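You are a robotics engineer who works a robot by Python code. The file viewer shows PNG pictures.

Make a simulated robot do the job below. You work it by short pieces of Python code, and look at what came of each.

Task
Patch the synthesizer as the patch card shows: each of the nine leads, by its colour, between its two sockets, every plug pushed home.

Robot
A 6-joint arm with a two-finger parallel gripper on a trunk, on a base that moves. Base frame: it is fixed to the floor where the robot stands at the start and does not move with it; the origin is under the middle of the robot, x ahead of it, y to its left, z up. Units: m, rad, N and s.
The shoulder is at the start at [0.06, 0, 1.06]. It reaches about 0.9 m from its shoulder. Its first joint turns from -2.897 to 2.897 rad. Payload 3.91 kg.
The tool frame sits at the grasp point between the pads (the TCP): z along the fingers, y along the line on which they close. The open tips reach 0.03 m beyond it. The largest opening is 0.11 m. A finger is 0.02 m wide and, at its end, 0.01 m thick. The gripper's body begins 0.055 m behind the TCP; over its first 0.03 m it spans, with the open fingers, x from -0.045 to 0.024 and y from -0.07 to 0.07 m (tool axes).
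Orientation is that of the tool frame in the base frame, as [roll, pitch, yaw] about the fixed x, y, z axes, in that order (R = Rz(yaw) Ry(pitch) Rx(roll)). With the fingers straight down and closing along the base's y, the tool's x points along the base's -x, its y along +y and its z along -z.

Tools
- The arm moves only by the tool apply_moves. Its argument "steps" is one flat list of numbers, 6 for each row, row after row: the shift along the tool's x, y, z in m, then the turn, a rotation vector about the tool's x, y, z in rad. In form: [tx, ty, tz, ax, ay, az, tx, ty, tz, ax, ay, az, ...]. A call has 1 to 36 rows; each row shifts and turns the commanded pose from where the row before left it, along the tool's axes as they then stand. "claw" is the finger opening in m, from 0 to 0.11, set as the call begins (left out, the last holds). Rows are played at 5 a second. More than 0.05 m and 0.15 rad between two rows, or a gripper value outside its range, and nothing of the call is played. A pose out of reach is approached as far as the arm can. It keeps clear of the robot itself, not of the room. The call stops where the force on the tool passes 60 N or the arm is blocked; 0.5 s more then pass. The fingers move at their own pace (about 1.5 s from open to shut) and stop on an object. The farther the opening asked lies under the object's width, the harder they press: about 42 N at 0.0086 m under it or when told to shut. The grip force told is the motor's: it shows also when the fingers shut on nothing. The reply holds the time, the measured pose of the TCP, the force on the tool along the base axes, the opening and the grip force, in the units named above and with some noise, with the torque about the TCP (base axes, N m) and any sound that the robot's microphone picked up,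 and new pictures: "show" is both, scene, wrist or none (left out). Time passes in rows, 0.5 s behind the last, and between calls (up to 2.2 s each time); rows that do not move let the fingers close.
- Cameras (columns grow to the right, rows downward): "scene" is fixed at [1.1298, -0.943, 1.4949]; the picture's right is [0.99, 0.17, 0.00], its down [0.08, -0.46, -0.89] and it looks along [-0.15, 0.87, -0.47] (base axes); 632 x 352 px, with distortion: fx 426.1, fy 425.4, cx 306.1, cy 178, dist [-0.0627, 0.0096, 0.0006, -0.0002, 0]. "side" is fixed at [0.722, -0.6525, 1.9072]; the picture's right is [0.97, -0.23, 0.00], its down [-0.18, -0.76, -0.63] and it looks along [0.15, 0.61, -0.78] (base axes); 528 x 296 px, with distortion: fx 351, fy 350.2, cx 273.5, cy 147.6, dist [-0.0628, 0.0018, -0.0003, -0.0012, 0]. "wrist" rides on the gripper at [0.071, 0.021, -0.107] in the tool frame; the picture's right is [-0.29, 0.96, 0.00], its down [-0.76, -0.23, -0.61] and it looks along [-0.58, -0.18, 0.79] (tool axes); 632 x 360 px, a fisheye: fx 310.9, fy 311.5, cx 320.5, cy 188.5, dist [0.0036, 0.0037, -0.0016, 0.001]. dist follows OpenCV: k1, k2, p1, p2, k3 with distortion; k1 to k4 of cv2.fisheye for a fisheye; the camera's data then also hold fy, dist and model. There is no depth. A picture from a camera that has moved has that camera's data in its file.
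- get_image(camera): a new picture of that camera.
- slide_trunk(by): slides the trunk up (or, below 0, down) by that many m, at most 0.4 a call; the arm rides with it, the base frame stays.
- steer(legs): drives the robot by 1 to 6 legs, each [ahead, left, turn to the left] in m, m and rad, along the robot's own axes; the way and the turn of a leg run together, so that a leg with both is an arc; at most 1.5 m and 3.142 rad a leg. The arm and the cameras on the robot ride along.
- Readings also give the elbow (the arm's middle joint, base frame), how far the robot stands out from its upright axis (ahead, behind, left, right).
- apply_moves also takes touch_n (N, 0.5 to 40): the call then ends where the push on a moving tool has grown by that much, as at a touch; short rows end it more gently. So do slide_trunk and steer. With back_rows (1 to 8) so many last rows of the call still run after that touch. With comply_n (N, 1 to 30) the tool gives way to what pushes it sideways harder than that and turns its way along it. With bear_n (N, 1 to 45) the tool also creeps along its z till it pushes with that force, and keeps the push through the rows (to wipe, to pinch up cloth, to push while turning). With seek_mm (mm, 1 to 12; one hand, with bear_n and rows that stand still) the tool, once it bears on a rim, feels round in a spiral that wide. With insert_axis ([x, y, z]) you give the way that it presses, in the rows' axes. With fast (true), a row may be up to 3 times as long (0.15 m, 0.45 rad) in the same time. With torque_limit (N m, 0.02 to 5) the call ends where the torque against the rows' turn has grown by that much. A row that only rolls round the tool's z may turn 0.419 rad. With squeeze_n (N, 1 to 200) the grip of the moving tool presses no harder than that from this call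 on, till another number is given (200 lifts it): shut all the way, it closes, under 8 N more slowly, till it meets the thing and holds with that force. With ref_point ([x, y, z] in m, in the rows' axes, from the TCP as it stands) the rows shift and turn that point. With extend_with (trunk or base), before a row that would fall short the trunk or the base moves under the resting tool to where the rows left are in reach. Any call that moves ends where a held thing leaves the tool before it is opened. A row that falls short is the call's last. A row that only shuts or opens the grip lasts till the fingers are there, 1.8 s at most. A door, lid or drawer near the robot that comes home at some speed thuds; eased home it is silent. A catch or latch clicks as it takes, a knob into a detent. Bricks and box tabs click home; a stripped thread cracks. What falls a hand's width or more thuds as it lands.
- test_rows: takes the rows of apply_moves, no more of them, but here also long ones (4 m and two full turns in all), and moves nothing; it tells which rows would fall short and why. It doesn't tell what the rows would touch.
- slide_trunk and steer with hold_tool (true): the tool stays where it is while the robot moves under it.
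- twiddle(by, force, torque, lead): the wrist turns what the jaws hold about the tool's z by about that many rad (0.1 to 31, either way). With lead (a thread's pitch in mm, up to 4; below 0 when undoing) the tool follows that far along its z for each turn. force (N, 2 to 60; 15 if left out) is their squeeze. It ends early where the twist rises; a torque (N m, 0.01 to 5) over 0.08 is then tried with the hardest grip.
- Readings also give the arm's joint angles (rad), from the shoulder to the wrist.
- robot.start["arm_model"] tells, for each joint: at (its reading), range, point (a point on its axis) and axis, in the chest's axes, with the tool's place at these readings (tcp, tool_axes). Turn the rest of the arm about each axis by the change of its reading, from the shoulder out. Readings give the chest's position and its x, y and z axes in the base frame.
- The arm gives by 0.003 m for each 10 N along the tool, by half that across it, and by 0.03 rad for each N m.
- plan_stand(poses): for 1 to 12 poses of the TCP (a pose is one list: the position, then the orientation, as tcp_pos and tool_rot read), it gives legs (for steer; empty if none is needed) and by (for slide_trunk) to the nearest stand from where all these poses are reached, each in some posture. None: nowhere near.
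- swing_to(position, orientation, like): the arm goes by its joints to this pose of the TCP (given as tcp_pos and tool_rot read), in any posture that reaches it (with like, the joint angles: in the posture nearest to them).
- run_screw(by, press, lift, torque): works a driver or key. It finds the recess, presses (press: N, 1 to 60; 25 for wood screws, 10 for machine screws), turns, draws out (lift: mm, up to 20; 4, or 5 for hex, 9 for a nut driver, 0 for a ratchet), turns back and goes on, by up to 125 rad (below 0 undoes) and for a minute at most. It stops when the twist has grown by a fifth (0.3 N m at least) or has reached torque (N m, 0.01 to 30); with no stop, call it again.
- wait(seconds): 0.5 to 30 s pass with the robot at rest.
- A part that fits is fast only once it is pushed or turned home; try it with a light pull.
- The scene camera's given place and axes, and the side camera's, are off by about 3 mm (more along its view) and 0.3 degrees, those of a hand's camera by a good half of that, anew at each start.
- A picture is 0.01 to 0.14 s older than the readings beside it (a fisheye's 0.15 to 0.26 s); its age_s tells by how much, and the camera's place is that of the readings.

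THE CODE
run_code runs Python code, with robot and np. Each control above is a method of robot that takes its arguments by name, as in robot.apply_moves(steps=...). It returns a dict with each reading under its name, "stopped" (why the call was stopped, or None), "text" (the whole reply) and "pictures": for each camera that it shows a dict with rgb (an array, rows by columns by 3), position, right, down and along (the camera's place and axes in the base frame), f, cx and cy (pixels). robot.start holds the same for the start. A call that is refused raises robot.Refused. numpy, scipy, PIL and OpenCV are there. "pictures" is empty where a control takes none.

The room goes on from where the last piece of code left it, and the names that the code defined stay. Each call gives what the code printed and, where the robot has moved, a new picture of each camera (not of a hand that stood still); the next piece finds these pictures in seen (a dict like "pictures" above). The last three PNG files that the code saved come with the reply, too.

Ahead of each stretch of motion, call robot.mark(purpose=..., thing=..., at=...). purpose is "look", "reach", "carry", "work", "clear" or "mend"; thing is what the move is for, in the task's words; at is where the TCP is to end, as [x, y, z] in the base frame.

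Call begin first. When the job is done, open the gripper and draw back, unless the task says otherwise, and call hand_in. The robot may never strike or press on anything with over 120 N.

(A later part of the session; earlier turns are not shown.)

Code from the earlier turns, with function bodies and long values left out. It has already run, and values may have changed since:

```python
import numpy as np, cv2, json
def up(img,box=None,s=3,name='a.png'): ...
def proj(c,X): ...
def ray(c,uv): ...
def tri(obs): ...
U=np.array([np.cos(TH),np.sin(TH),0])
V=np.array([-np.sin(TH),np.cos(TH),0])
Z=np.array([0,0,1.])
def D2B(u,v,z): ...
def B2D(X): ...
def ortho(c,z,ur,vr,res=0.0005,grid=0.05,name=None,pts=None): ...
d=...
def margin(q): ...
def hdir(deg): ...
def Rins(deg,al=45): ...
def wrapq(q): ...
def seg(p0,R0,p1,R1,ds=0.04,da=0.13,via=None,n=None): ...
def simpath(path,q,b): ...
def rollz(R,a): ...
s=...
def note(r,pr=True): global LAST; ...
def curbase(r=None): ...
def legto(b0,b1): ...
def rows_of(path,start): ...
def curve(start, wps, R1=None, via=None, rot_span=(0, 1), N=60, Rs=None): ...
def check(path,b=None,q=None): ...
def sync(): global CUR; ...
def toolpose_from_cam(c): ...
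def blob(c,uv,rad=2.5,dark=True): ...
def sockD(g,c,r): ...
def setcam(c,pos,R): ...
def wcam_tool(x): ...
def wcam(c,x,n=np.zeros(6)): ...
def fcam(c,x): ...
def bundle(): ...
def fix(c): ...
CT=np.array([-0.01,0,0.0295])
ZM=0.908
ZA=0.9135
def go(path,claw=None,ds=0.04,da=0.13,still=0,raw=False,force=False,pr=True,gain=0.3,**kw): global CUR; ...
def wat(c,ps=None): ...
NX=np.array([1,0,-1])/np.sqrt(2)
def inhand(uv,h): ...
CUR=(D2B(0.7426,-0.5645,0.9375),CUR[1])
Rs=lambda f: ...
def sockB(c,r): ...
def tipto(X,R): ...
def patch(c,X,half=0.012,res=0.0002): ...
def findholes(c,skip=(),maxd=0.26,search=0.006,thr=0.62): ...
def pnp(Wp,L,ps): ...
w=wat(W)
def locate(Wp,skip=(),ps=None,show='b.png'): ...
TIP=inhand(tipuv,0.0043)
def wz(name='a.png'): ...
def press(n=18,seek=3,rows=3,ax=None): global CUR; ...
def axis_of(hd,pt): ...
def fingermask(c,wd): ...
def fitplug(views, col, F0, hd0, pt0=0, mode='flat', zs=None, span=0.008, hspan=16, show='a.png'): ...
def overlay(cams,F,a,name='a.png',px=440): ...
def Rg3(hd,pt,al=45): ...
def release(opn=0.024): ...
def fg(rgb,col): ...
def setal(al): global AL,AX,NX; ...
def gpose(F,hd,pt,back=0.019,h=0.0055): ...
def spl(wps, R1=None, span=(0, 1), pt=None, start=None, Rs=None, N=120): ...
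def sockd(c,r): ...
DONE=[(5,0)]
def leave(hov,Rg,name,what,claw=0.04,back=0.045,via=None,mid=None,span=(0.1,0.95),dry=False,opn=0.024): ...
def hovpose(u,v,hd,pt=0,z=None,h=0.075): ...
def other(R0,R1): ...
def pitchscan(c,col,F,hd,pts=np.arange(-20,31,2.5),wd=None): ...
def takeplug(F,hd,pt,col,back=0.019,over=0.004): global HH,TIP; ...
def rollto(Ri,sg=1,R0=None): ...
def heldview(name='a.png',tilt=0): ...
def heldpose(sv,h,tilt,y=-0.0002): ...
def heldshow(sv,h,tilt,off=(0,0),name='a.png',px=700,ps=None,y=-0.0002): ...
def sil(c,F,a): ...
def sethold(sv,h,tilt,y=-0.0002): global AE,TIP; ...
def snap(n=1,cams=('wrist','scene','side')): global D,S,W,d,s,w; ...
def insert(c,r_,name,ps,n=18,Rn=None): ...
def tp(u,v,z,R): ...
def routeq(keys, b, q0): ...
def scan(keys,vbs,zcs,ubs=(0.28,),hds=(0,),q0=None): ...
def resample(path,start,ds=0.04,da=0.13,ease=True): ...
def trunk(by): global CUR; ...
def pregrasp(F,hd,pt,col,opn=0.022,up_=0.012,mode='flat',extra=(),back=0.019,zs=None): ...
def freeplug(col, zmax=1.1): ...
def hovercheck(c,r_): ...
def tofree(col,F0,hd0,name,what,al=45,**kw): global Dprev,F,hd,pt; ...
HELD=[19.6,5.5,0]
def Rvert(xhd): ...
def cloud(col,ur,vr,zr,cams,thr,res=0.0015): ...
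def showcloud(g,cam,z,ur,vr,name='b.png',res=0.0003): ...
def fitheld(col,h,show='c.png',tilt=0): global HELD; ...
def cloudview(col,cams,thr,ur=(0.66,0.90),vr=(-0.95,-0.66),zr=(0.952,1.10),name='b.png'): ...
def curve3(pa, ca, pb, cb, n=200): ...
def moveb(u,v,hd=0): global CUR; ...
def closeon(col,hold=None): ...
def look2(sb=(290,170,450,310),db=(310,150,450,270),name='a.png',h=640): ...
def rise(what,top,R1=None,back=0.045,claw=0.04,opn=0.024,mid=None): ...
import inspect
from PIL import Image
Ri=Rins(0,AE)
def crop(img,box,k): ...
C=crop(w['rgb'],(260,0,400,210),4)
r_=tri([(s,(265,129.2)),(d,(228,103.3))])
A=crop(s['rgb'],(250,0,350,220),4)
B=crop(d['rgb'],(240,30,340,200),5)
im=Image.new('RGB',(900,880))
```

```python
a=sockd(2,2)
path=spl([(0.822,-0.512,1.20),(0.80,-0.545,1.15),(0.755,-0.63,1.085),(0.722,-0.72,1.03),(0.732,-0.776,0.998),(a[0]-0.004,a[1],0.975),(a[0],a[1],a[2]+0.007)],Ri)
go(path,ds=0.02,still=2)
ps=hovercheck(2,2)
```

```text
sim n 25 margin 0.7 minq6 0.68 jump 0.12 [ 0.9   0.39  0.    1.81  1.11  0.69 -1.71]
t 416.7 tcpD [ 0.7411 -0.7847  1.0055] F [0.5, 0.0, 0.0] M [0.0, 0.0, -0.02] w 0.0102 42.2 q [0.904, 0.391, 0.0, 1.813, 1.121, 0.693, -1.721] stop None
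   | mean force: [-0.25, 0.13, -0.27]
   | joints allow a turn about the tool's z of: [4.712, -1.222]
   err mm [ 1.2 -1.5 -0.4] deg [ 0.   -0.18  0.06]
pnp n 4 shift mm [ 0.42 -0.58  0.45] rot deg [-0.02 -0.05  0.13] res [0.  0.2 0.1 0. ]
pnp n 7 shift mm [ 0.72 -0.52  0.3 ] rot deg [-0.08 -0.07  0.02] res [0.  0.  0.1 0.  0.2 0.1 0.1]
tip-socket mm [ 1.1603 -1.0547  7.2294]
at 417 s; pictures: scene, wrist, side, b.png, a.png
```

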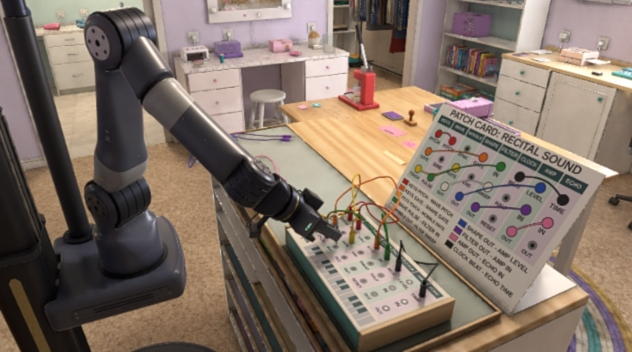

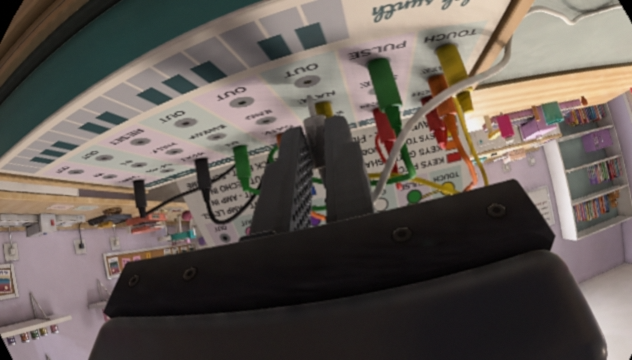

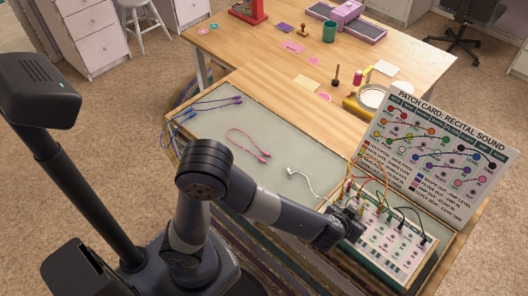

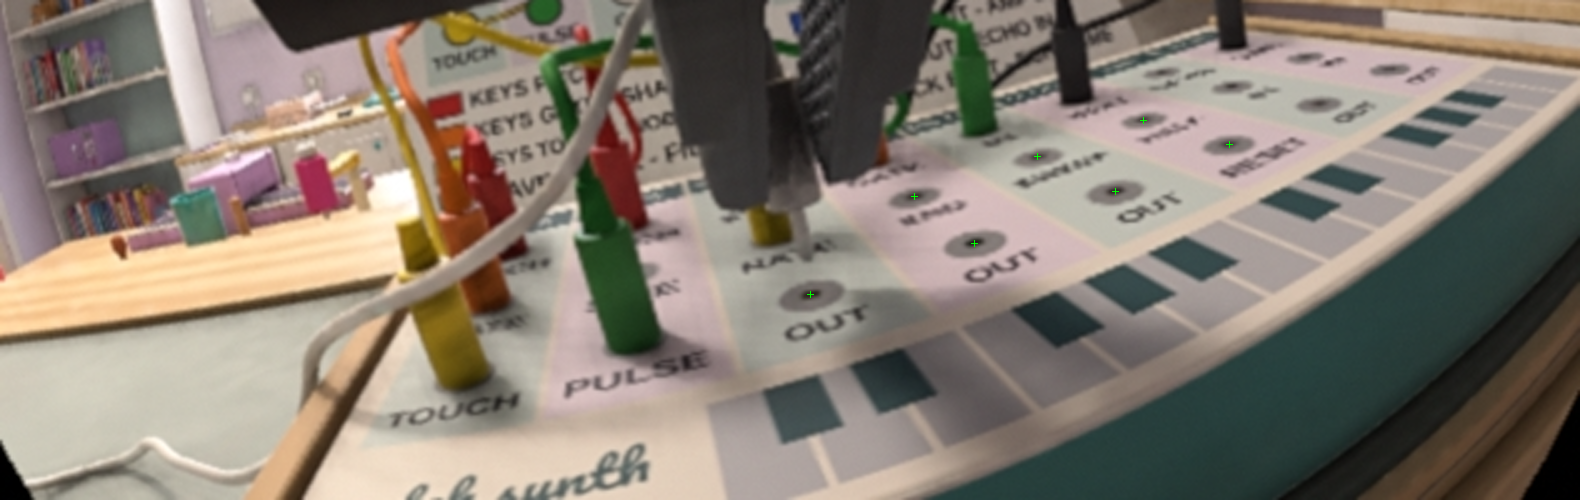

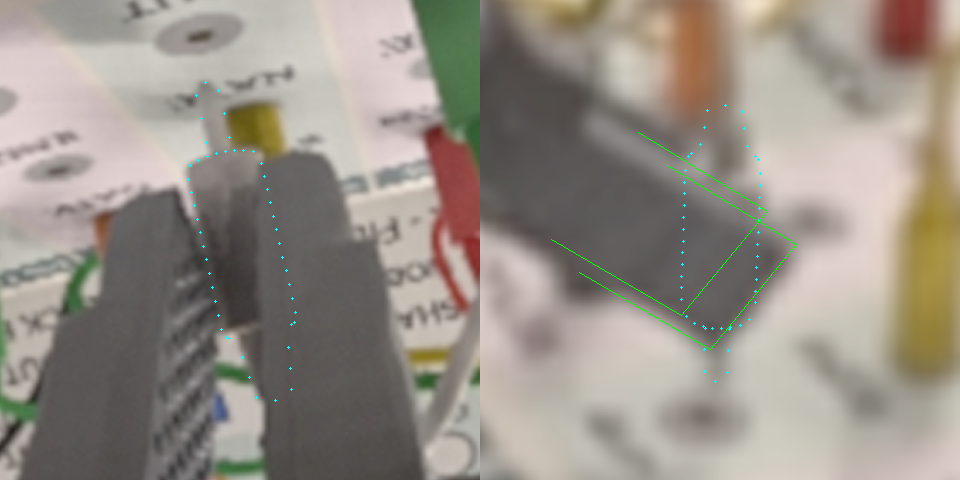

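```python
insert(2,2,'white plug into WOBBLE OUT',ps)
ortho(d,ZA,(0.68,0.98),(-0.72,-0.36),res=0.0004,name='b.png')
```

```text
sim n 2 margin 0.83 minq6 0.68 jump 0.01 [ 0.91  0.41  0.    1.82  1.14  0.68 -1.75]
   err mm [ 0.1 -0.3 -0. ] deg [ 0.   -0.13 -0.02]
t 422.6 tcpD [ 0.7377 -0.7832  0.9843] F [-1.2, 0.3, 0.9] M [0.02, 0.05, 0.01] w 0.0099 42.2 q [0.922, 0.436, 0.0, 1.871, 1.316, 0.675, -1.941] stop stopped in row 3: it sank and bears again, or is held from two sides; the commanded pose is now the measured one
   | mean force: [-0.53, -1.44, 6.97]
   | joints allow a turn about the tool's z of: [4.887, -1.047]
   | the tool went since the first touch: [-0.001, -0.0008, -0.0073]
   | heard: snap
   | stopped in row 3: it sank and bears again, or is held from two sides; the commanded pose is now the measured one
moved mm [ -1.5244  -0.3101 -14.7   ]
no pnp operands could not be broadcast together with shapes (1,0) (3,)
at 423 s; pictures: scene, wrist, side, b.png
```

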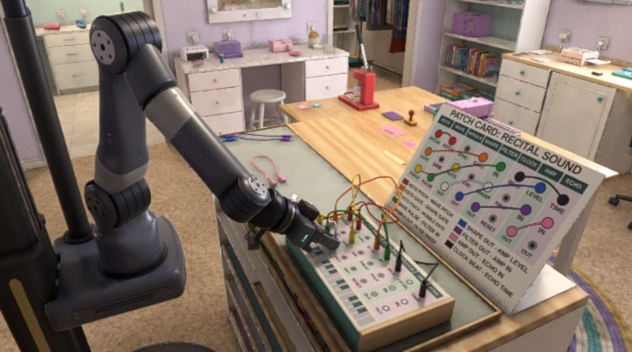

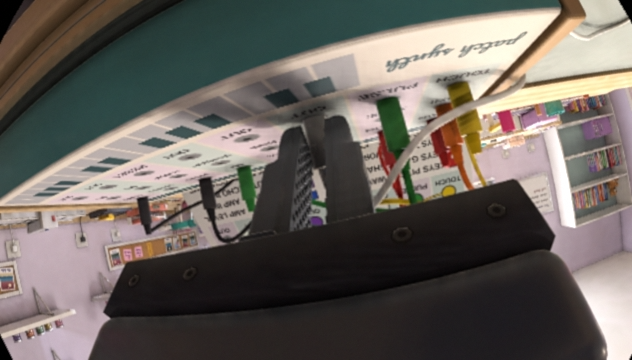

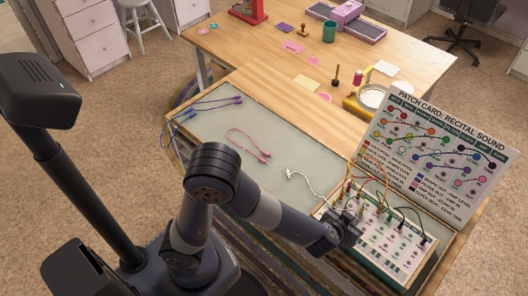

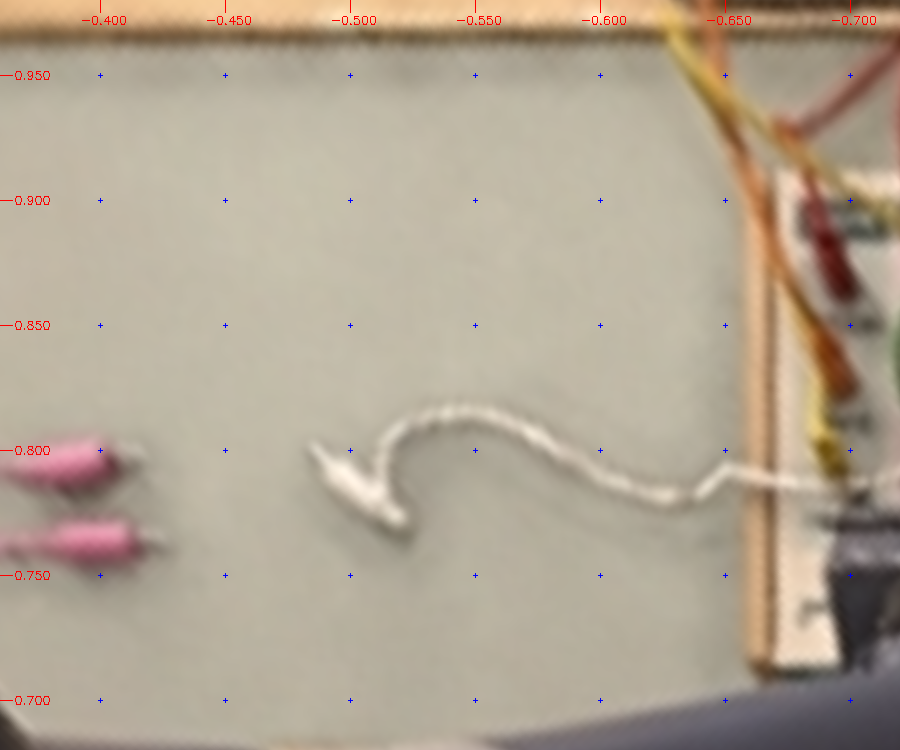

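```python
print(DONE)
A=crop(s['rgb'],(270,175,330,235),8); B=crop(d['rgb'],(275,155,335,215),8); C=crop(w['rgb'],(512,0,632,120),4)
im=Image.new('RGB',(1440,480)); im.paste(A,(0,0)); im.paste(B,(480,0)); im.paste(C,(960,0)); im.save('a.png')
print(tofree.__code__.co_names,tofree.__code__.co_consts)
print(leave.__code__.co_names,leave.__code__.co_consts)
```

```text
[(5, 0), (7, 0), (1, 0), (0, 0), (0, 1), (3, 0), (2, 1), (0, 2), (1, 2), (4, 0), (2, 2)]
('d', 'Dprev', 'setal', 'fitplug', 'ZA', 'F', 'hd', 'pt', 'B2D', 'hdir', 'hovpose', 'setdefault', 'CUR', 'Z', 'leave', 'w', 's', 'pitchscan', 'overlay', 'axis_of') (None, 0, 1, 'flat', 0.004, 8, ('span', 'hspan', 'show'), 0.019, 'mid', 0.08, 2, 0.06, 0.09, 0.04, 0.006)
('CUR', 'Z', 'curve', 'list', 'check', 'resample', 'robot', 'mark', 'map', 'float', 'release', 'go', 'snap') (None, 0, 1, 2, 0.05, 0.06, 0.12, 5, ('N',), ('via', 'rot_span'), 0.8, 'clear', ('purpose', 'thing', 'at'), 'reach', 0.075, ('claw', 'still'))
at 423 s; pictures: a.png
```

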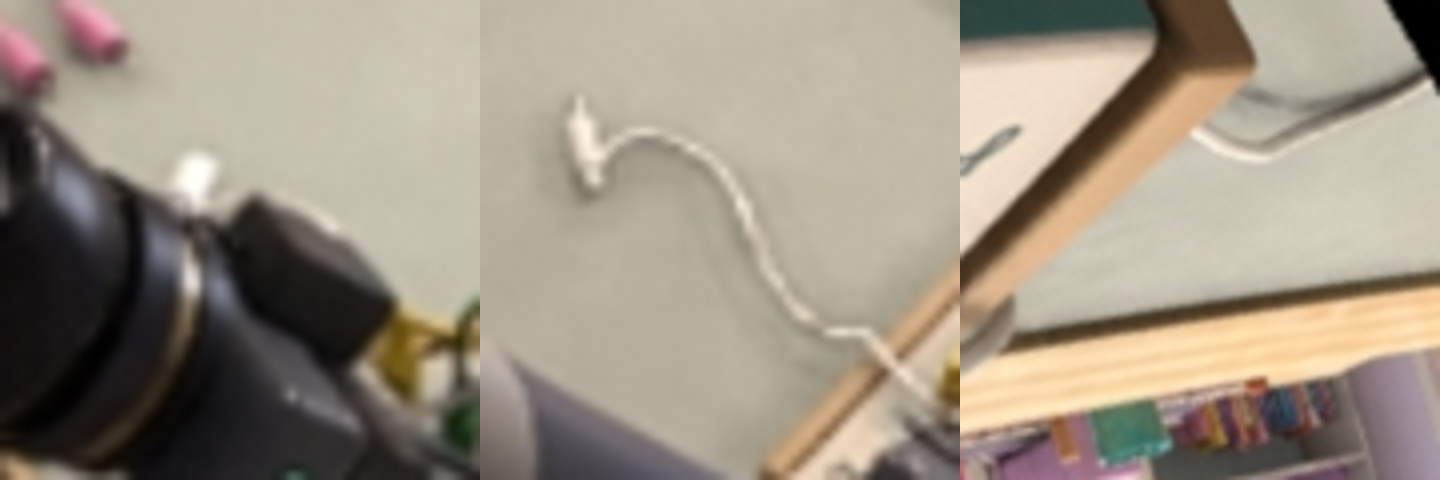

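```python
setal(45)
hov,Rg=hovpose(0.795-0.019*np.cos(np.radians(52)),-0.492-0.019*np.sin(np.radians(52)),52)
print(B2D(hov))
r_=leave(hov,Rg,'white plug in WOBBLE OUT','white lead, second plug',0.045,mid=[D2B(0.69,-0.74,1.075),D2B(0.725,-0.60,1.08)],dry=True)
print(type(r_))
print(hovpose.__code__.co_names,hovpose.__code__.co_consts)
```

```text
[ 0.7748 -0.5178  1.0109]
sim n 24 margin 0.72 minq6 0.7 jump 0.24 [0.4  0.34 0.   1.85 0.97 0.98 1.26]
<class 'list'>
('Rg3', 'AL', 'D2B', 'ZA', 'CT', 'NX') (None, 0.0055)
at 423 s; pictures: none, as the robot has not moved
```

```python
leave(hov,Rg,'white plug in WOBBLE OUT','white lead, second plug',0.045,mid=[D2B(0.69,-0.74,1.075),D2B(0.725,-0.60,1.08)])
F,hd,pt=fitplug([(w,0.045)],'white',(0.795,-0.492,ZA),52,0,'flat',None,0.008,16)
Image.fromarray(w['rgb']).resize((1264,720),Image.BICUBIC).save('b.png')
```

```text
sim n 24 margin 0.72 minq6 0.7 jump 0.24 [0.4  0.34 0.   1.85 0.97 0.98 1.26]
sim n 1 margin 0.79 minq6 0.68 jump 0.01 [ 0.92  0.44  0.    1.86  1.31  0.68 -1.94]
   err mm [ 0.8  1.4 -0.2] deg [0. 0. 0.]
sim n 24 margin 0.72 minq6 0.7 jump 0.24 [0.4  0.34 0.   1.85 0.97 0.98 1.26]
t 429.4 tcpD [ 0.7753 -0.518   1.0091] F [-0.4, 0.1, -0.4] M [-0.02, -0.02, -0.01] w 0.0452 0.0 q [0.4, 0.337, 0.0, 1.857, 0.974, 0.974, 1.246] stop None
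   | joints allow a turn about the tool's z of: [1.745, -4.189]
   err mm [ 0.5 -0.1 -1.8] deg [ 0.14 -0.12 -0.06]
plug front [ 0.7917 -0.4931  0.9135] heading 51.8 pitch 0.0 score 33.2
at 429 s; pictures: scene, wrist, side, a.png, b.png
```

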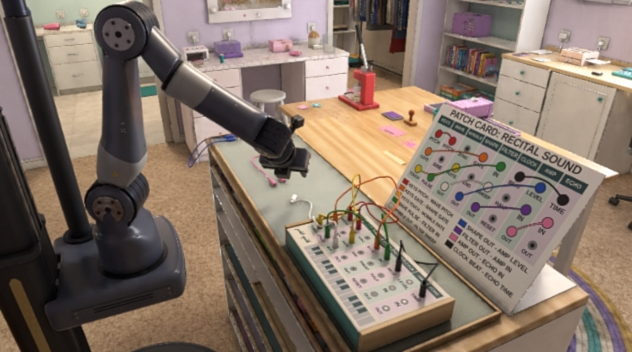

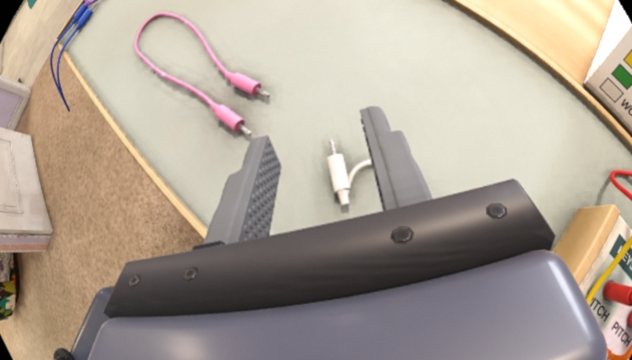

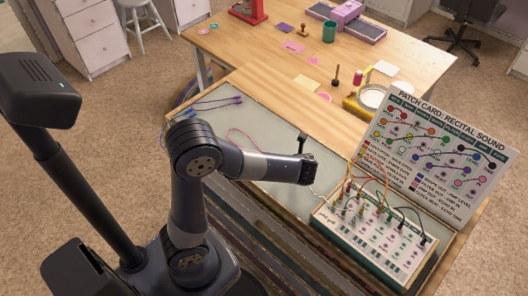

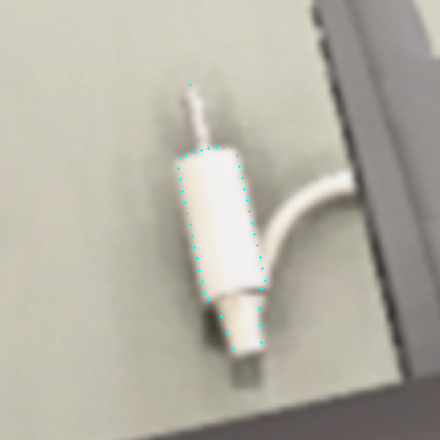

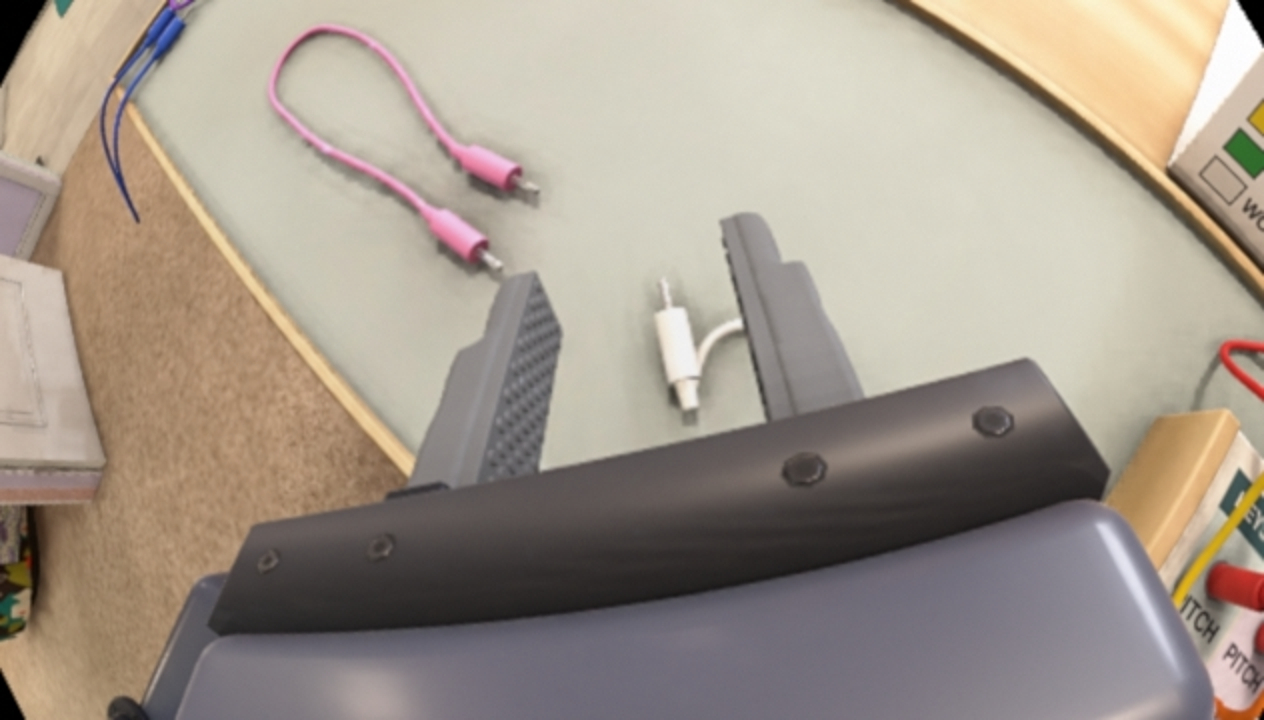

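```python
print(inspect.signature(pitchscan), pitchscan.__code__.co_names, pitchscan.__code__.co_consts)
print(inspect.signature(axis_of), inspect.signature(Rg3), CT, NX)
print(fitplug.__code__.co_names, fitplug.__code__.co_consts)
A=crop(s['rgb'],(282,185,322,225),12); B=crop(d['rgb'],(275,155,315,195),12); C=crop(w['rgb'],(305,130,385,220),6)
im=Image.new('RGB',(1440,540)); im.paste(A,(0,0)); im.paste(B,(480,0)); im.paste(C,(960,0)); im.save('a.png')
```

```text
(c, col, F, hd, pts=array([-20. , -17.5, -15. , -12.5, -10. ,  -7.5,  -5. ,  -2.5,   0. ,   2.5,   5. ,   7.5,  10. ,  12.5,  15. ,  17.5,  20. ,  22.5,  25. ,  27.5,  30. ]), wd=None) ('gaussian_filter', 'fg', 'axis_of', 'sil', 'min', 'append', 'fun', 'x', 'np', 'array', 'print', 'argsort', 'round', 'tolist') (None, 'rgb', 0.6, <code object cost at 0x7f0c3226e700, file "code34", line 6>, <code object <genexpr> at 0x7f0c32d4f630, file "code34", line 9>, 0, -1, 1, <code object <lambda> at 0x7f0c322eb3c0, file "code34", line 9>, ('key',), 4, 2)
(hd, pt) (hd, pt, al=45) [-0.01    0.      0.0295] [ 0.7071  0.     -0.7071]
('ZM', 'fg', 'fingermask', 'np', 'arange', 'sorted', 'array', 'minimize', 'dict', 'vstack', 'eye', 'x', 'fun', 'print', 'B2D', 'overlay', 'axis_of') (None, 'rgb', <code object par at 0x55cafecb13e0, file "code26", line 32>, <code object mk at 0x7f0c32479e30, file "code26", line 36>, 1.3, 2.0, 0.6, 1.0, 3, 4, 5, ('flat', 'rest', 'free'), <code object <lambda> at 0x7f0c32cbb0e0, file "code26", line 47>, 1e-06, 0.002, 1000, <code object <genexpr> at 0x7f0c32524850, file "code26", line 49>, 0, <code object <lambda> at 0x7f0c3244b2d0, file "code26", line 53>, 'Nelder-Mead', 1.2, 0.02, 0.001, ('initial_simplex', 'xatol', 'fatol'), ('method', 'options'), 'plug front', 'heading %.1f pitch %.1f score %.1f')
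at 429 s; pictures: a.png
```

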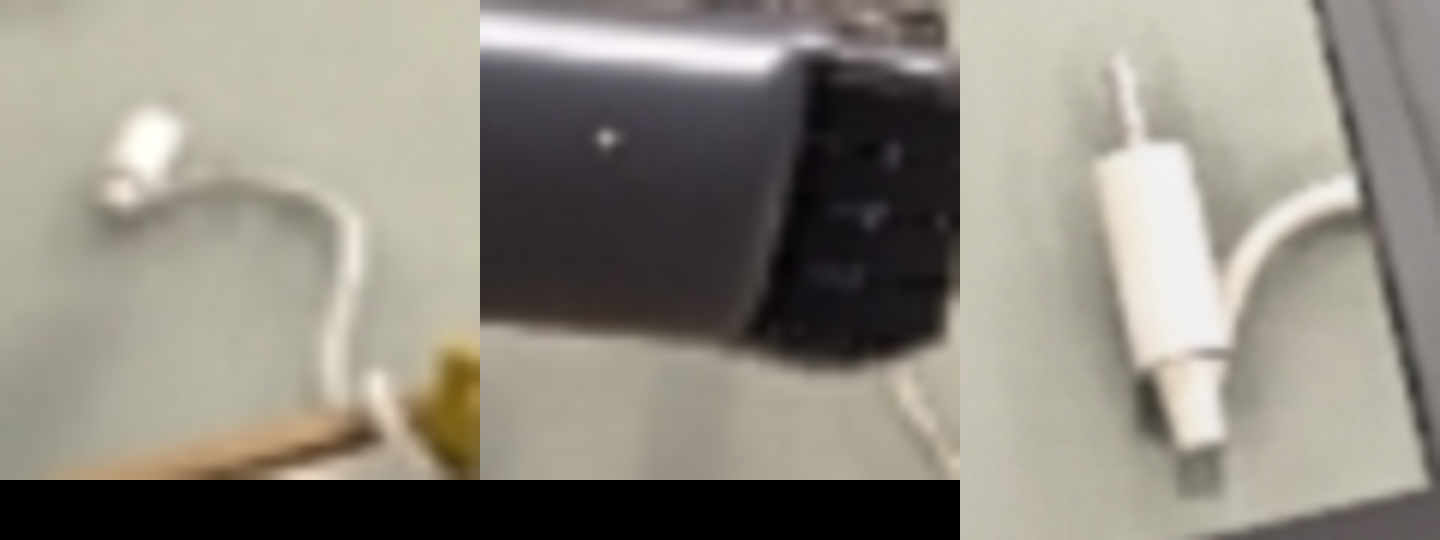

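```python
for nm,obs in [('relief',[(w,(345.1,203.4)),(s,(291.5,200.4)),(d,(288.7,177.4))]),('relief ws',[(w,(345.1,203.4)),(s,(291.5,200.4))]),('relief wd',[(w,(345.1,203.4)),(d,(288.7,177.4))]),
               ('pin',[(w,(331.1,138.25)),(d,(286.95,166.8))]),('front',[(w,(334.25,154.6)),(s,(294.2,194.96))])]:
    X,res=tri(obs); print(nm,B2D(X),res)
pitchscan(s,'white',F,hd)
pitchscan(w,'white',F,hd)
for m,p0 in (('rest',10),('free',10)):
    Fx,hdx,ptx=fitplug([(w,0.045),(s,None)],'white',B2D(F),hd,p0,m,None,0.004,6,show='a.png' if m=='rest' else 'b.png')
```

```text
relief [ 0.7702 -0.5222  0.9188] [array([ 0.58, -0.79]), array([-0.65,  0.14]), array([ 0.3 , -0.14])]
relief ws [ 0.7706 -0.5228  0.9196] [array([ 1.46, -0.71]), array([-0.43, -0.03])]
relief wd [ 0.7694 -0.522   0.9185] [array([-0.39, -0.08]), array([0.08, 0.02])]
pin [ 0.8005 -0.4844  0.9145] [array([1.81, 0.71]), array([-0.36, -0.2 ])]
front [ 0.7918 -0.4928  0.9148] [array([-0.08,  0.04]), array([0.03, 0.  ])]
[[5.0, 28.51, 0.77, -0.19], [7.5, 28.39, 0.79, 0.08], [2.5, 28.23, 0.75, -0.41], [10.0, 27.93, 0.83, 0.27]]
[[0.0, 30.09, 0.01, -0.05], [-2.5, 30.05, -0.14, -0.17], [2.5, 30.04, 0.19, 0.16], [-5.0, 29.99, -0.3, -0.29]]
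plug front [ 0.7916 -0.4934  0.9135] heading 52.7 pitch 5.0 score 59.8
plug front [ 0.7907 -0.4946  0.9131] heading 54.7 pitch 23.6 score 57.6
at 429 s; pictures: a.png, b.png
```

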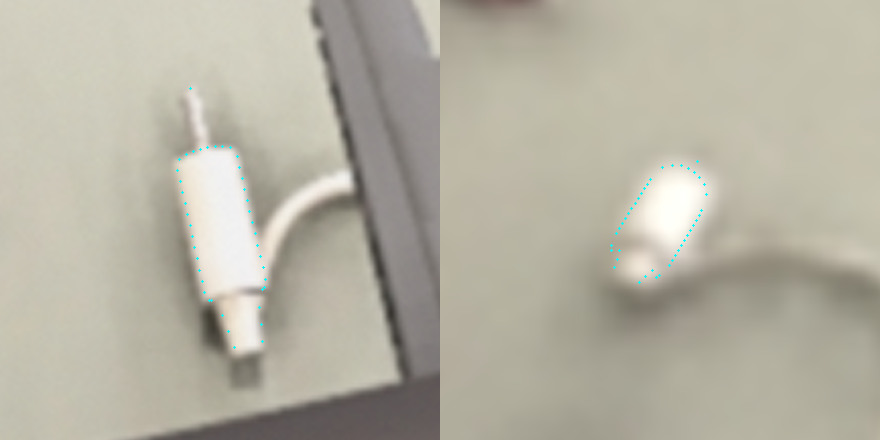

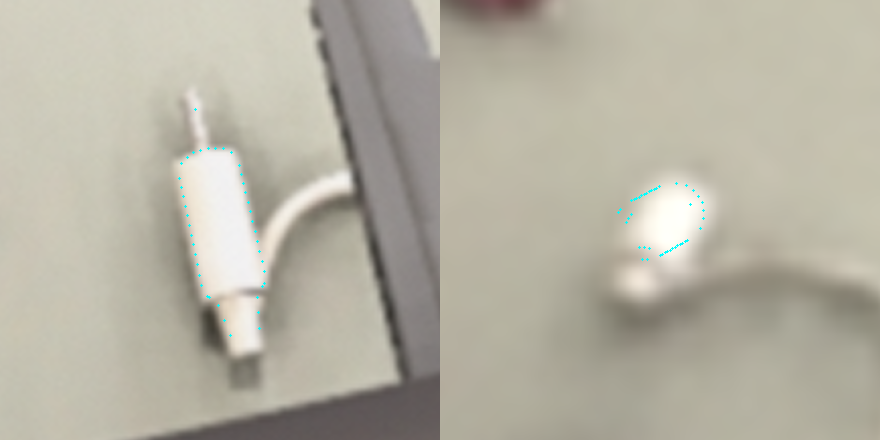

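```python
F=D2B(0.7916,-0.4932,0.9138); hd=52.3; pt=6.0
ax=axis_of(hd,pt); print(ax, B2D(F-0.036*ax))
hh=hdir(hd); ll=np.cross(Z,hh)
def onplane(c,uv,z):
    r=ray(c,uv); 
    r=r[1] if isinstance(r,tuple) else r
    o=np.array(c['position']); return o+r*(z-o[2])/r[2]
for x,y in [(1228,340),(1236,295),(1255,250),(1290,215),(1320,197),(1350,187)]:
    uv=(305+(x-960+.5)/6-.5,130+(y+.5)/6-.5)
    X=onplane(w,uv,0.910); print('w',np.round([-(X-F)@hh*1e3,(X-F)@ll*1e3],1), np.round((proj(s,X)-np.array([282,185])+.5)*12))
for x,y in [(160,198),(200,183),(240,179),(300,188),(345,220)]:
    uv=(282+(x+.5)/12-.5,185+(y+.5)/12-.5)
    X=onplane(s,uv,0.910); print('s',np.round([-(X-F)@hh*1e3,(X-F)@ll*1e3],1))
p_,R_=gpose(F,hd,pt,0.021,0.0045); print(B2D(p_+R_@CT), (p_+R_@CT)[2]-ZM, R_[:,2])
```

```text
[ 0.0728  0.9919 -0.1045] [ 0.7697 -0.5215  0.9176]
Traceback (most recent call last):
  File "code118", line 10, in <module>
    X=onplane(w,uv,0.910); print('w',np.round([-(X-F)@hh*1e3,(X-F)@ll*1e3],1), np.round((proj(s,X)-np.array([282,185])+.5)*12))
  File "code118", line 7, in onplane
    o=np.array(c['position']); return o+r*(z-o[2])/r[2]
                                                   ~^^^
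IndexError: index 2 is out of bounds for axis 0 with size 1
at 429 s; pictures: none, as the robot has not moved
```

```python
def onplane(c,uv,z):
    r=np.array(ray(c,uv)).reshape(-1)[:3]
    o=np.array(c['position']); return o+r*(z-o[2])/r[2]
for x,y in [(1228,340),(1236,295),(1255,250),(1290,215),(1320,197),(1350,187)]:
    uv=(305+(x-960+.5)/6-.5,130+(y+.5)/6-.5)
    X=onplane(w,uv,0.910); print('w',np.round([-(X-F)@hh*1e3,(X-F)@ll*1e3],1), np.round((np.array(proj(s,X)).reshape(-1)-np.array([282,185])+.5)*12))
for x,y in [(160,198),(200,183),(240,179),(300,188),(345,220)]:
    uv=(282+(x+.5)/12-.5,185+(y+.5)/12-.5)
    X=onplane(s,uv,0.910); print('s',np.round([-(X-F)@hh*1e3,(X-F)@ll*1e3],1))
p_,R_=gpose(F,hd,pt,0.021,0.0045); print(B2D(p_+R_@CT), (p_+R_@CT)[2]-ZM, R_[:,2])
```

```text
w [24.2 -5.1] [146. 202.]
w [19.  -7.3] [162. 192.]
w [ 14.2 -10.8] [183. 183.]
w [ 11. -16.] [209. 178.]
w [  9.7 -20.1] [229. 178.]
w [  9.4 -24. ] [246. 179.]
s [21.9 -7.7]
s [ 13.7 -14.6]
s [  9.9 -22.8]
s [ 10.6 -36.7]
s [ 21.4 -49.4]
[ 0.7785 -0.5101  0.9115] 0.0035197491994634067 [ 0.0461  0.6276 -0.7771]
at 429 s; pictures: none, as the robot has not moved
```

```python
F0_,hd0_,pt0_=F.copy(),hd,pt
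robot.mark(purpose='reach',thing='white lead, second plug',at=[float(x) for x in gpose(F,hd,pt,0.021,0.0043)[0]])
F1,hd1,pt1=pregrasp(F,hd,pt,'white',0.020,mode='rest',extra=[(s,None)],back=0.021)
print(B2D(F1),hd1,pt1)
```

```text
sim n 5 margin 0.77 minq6 0.84 jump 0.04 [0.36 0.44 0.   1.88 0.94 0.84 1.21]
   err mm [-1.   0.7 -0.6] deg [-0.04 -0.02 -0.05]
plug front [ 0.7911 -0.4958  0.9143] heading 55.3 pitch 21.7 score 46.6
[ 0.7911 -0.4958  0.9143] 55.33653059420577 21.68622663602177
at 431 s; pictures: scene, wrist, side, a.png
```

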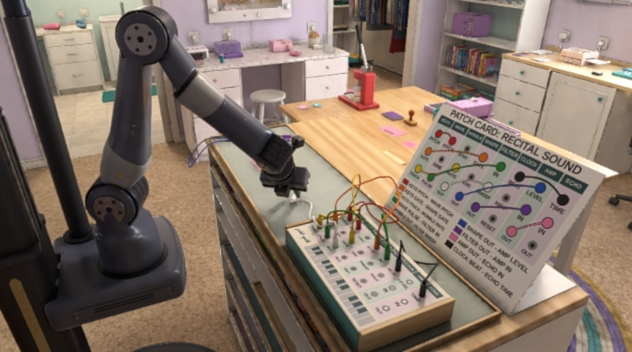

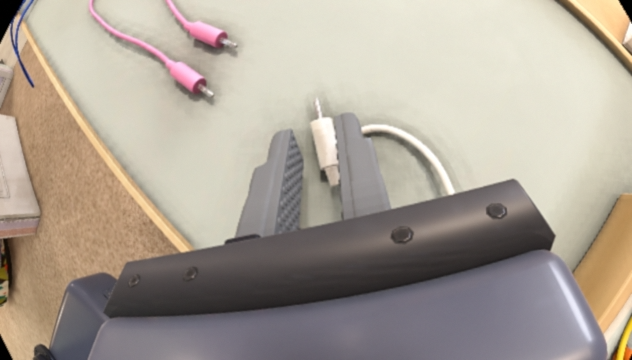

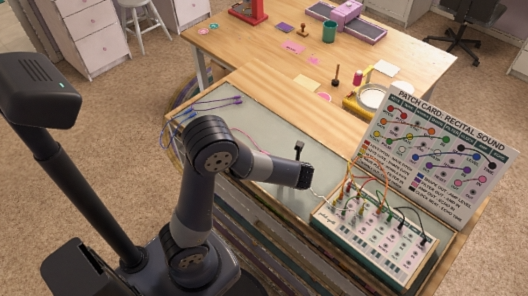

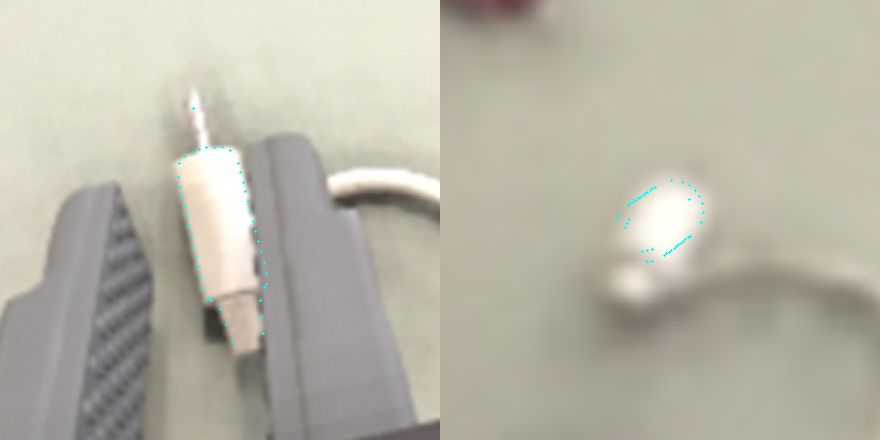

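```python
overlay([w,s],F0_,axis_of(hd0_,pt0_),'a.png',600)
```

```text
at 431 s; pictures: a.png
```

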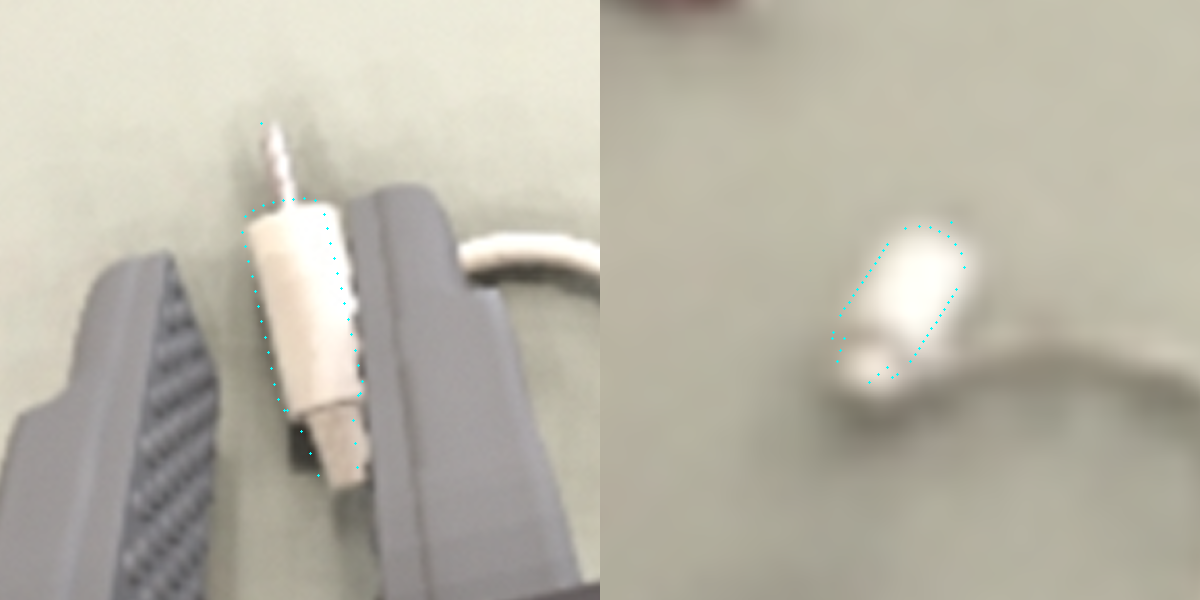

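```python
F=F0_-0.0012*ll-0.0008*hh
p_,R_=gpose(F,hd0_,pt0_,0.021,0.0045)
r=go([(p_+Z*z,R_) for z in (0.006,0.002,0.0)],raw=True,touch_n=2.5,still=1)
print('corner above mat mm',((CUR[0]+CUR[1]@CT)[2]-ZM)*1e3)
```

```text
sim n 3 margin 0.76 minq6 0.82 jump 0.02 [0.37 0.47 0.   1.89 0.96 0.82 1.17]
t 431.8 tcpD [ 0.772  -0.5185  0.9405] F [-0.4, 0.0, 0.2] M [-0.01, 0.0, 0.0] w 0.0203 0.1 q [0.361, 0.463, 0.0, 1.899, 0.967, 0.819, 1.168] stop None
   | joints allow a turn about the tool's z of: [1.745, -4.189]
   err mm [-0.4  1.5 -0.2] deg [-0.03  0.07  0.03]
corner above mat mm 3.4459287040700115
at 432 s; pictures: scene, wrist, side
```

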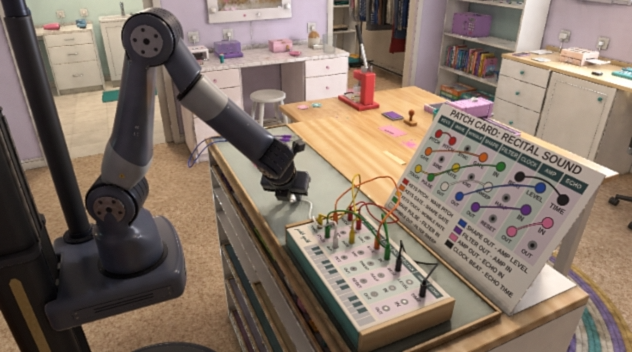

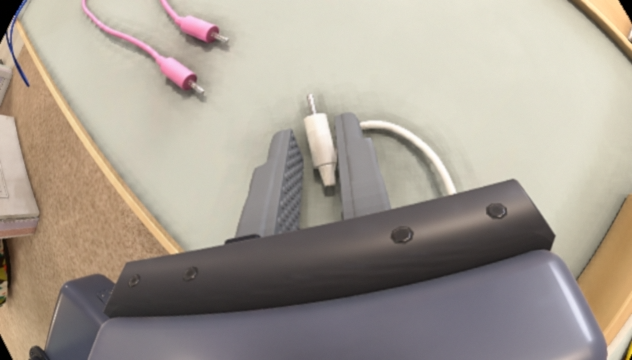

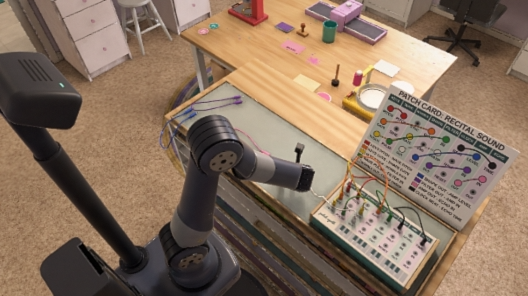

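```python
r=go([(p_,R_)],raw=True,claw=0.0,still=1)
snap()
fitheld('white',4.5)
print(HELD,TIP,AE)
```

```text
sim n 1 margin 0.76 minq6 0.82 jump 0.01 [0.37 0.47 0.   1.89 0.96 0.82 1.17]
t 432.6 tcpD [ 0.7725 -0.5196  0.9401] F [-0.1, 0.0, 0.7] M [0.03, 0.03, -0.02] w 0.0105 41.8 q [0.361, 0.463, 0.0, 1.897, 0.965, 0.822, 1.171] stop None
   | joints allow a turn about the tool's z of: [1.745, -4.189]
   err mm [ 0.1  0.5 -0.6] deg [-0.03  0.07  0.03]
held: front 15.0 mm, y -0.40 mm, yaw 0.0 deg, score -0.0
[np.float64(14.8), 5.5, 0] [ 0.0141 -0.0002  0.0458] 45
at 433 s; pictures: scene, wrist, side, c.png
```

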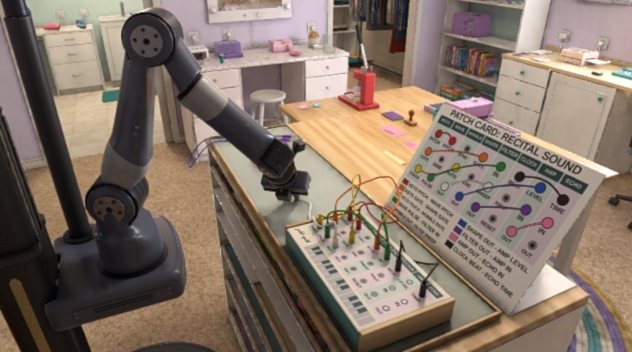

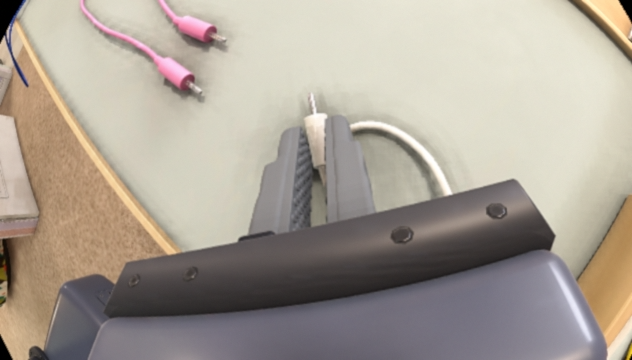

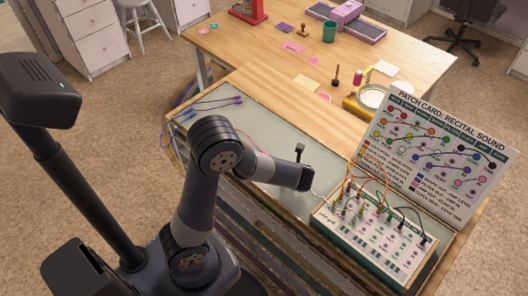

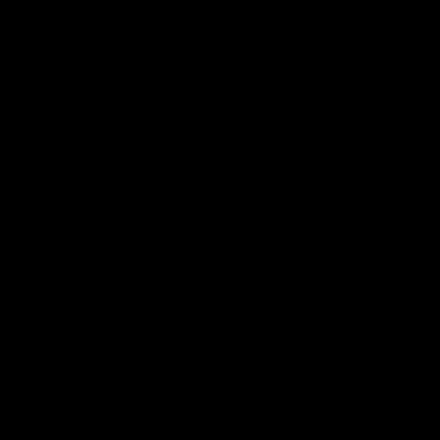

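```python
fitheld('white',0.0045)
print(HELD,TIP,AE)
HELD[1]=4.3; sethold(*HELD)
heldshow(*HELD)
```

```text
held: front 20.1 mm, y 0.08 mm, yaw 1.1 deg, score 9.8
[np.float64(19.936764006017434), 5.5, 0] [ 0.0177 -0.0002  0.0495] 45
at 433 s; pictures: c.png, a.png
```

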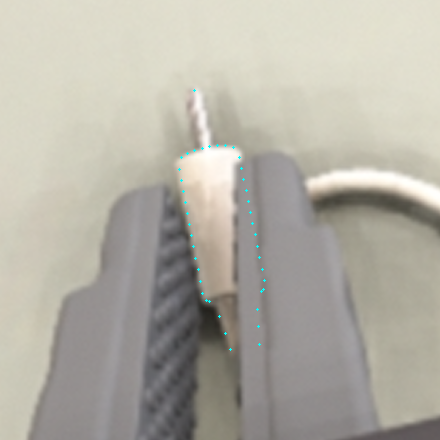

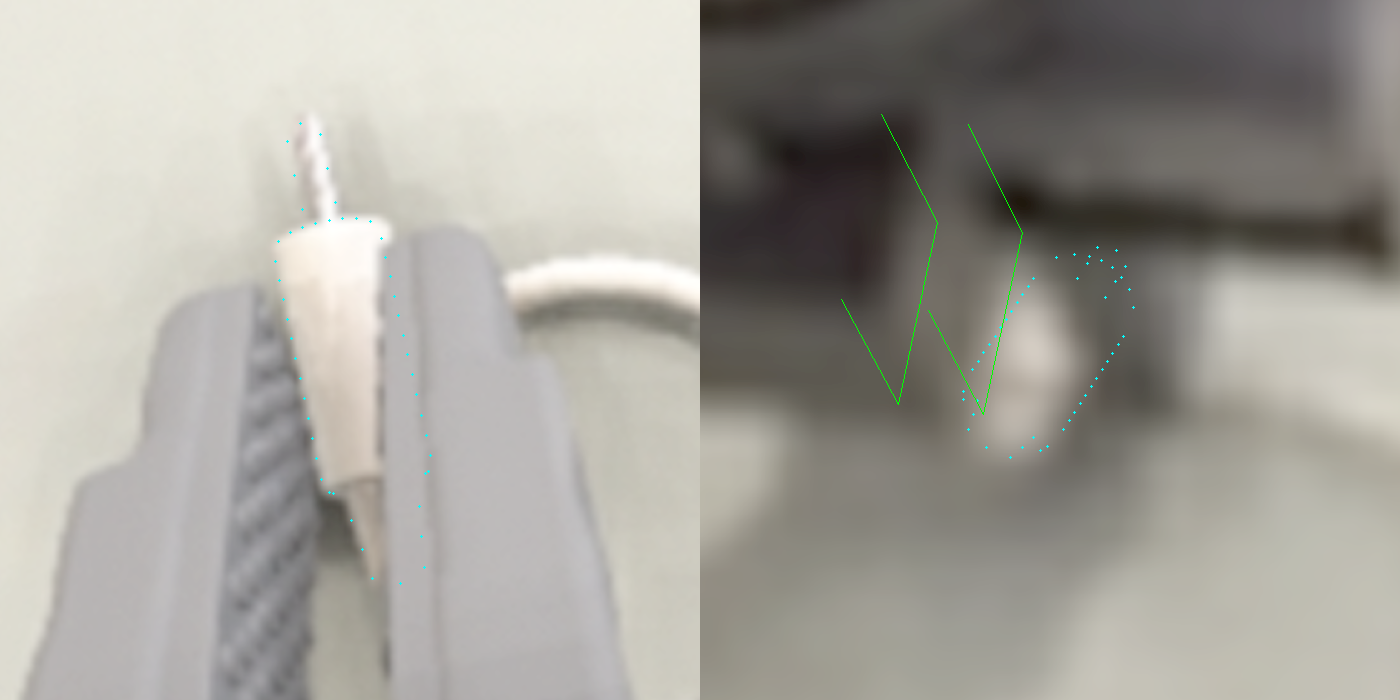

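```python
look2()
Ri=Rins(0,AE)
wp=[(0.795,-0.495,0.95),(0.745,-0.555,1.05),(0.70,-0.65,1.17),(0.705,-0.80,1.23),(0.78,-0.925,1.19),(0.90,-0.93,1.15),(0.96,-0.895,1.09)]
path=spl(wp,Ri,(0.05,0.55))
c_=check(resample(path,0.03,0.13)) if True else None
print(c_[1:])
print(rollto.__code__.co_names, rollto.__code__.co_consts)
```

```text
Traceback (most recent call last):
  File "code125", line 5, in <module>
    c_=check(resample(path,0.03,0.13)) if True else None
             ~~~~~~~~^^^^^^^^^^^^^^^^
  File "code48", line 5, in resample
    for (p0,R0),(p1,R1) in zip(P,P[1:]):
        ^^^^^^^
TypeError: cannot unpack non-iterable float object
at 433 s; pictures: a.png
```

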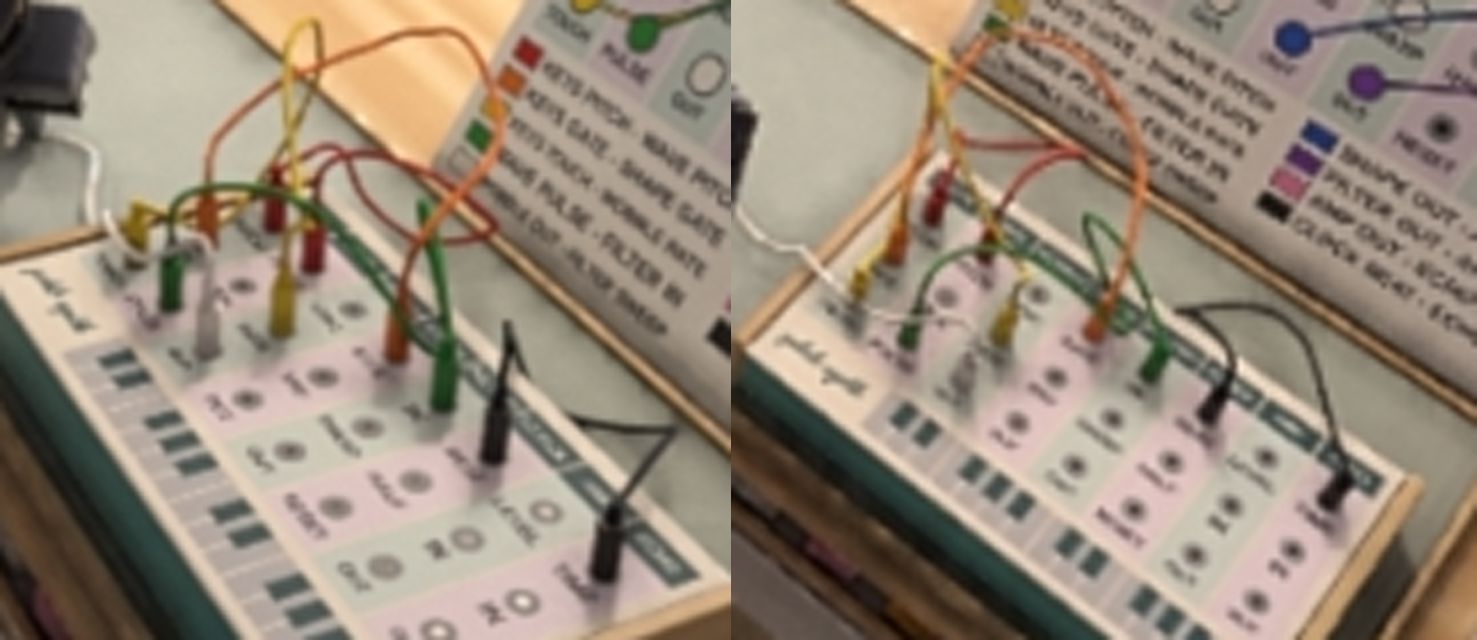

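```python
def chk(path):
    c_=check(path[::3]+[path[-1]]); q=np.array(c_[0]); print('margin %.2f minq5 %.2f jump %.2f'%tuple(c_[1:]),'qend',np.round(q[-1],2))
chk(path)
tips=np.array([B2D(p+R@TIP) for p,R in path]); tops=np.array([B2D(p+R@TIP)-0.05*(np.array([U@(R@(TIP*0+np.array([np.sin(np.radians(AE)),0,np.cos(np.radians(AE))]))),V@(R@np.array([np.sin(np.radians(AE)),0,np.cos(np.radians(AE))])),Z@(R@np.array([np.sin(np.radians(AE)),0,np.cos(np.radians(AE))]))])) for p,R in path])
A_=np.array([0.763,-0.784,0.99])
for i in range(0,len(path),10): print(np.round(tips[i],3),np.round(B2D(path[i][0]),3),round(np.linalg.norm(tops[i]-A_),3))
```

```text
sim n 41 margin 0.53 minq6 0.84 jump 0.17 [ 0.75  0.83  0.    0.67  0.58  1.08 -0.88]
margin 0.53 minq5 0.84 jump 0.17 qend [ 0.75  0.83  0.    0.67  0.58  1.08 -0.88]
[ 0.799 -0.486  0.919] [ 0.772 -0.522  0.948] 0.267
[ 0.783 -0.51   0.982] [ 0.759 -0.546  1.014] 0.231
[ 0.751 -0.546  1.037] [ 0.733 -0.579  1.075] 0.205
[ 0.725 -0.584  1.095] [ 0.71  -0.611  1.138] 0.211
[ 0.703 -0.627  1.15 ] [ 0.689 -0.646  1.198] 0.241
[ 0.7   -0.681  1.19 ] [ 0.684 -0.692  1.239] 0.265
[ 0.702 -0.751  1.221] [ 0.682 -0.754  1.27 ] 0.288
[ 0.708 -0.818  1.229] [ 0.684 -0.818  1.276] 0.296
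[ 0.74  -0.892  1.21 ] [ 0.717 -0.892  1.258] 0.292
[ 0.788 -0.926  1.187] [ 0.764 -0.926  1.234] 0.286
[ 0.859 -0.929  1.166] [ 0.835 -0.929  1.214] 0.286
[ 0.92  -0.926  1.136] [ 0.897 -0.925  1.183] 0.288
at 433 s; pictures: none, as the robot has not moved
```

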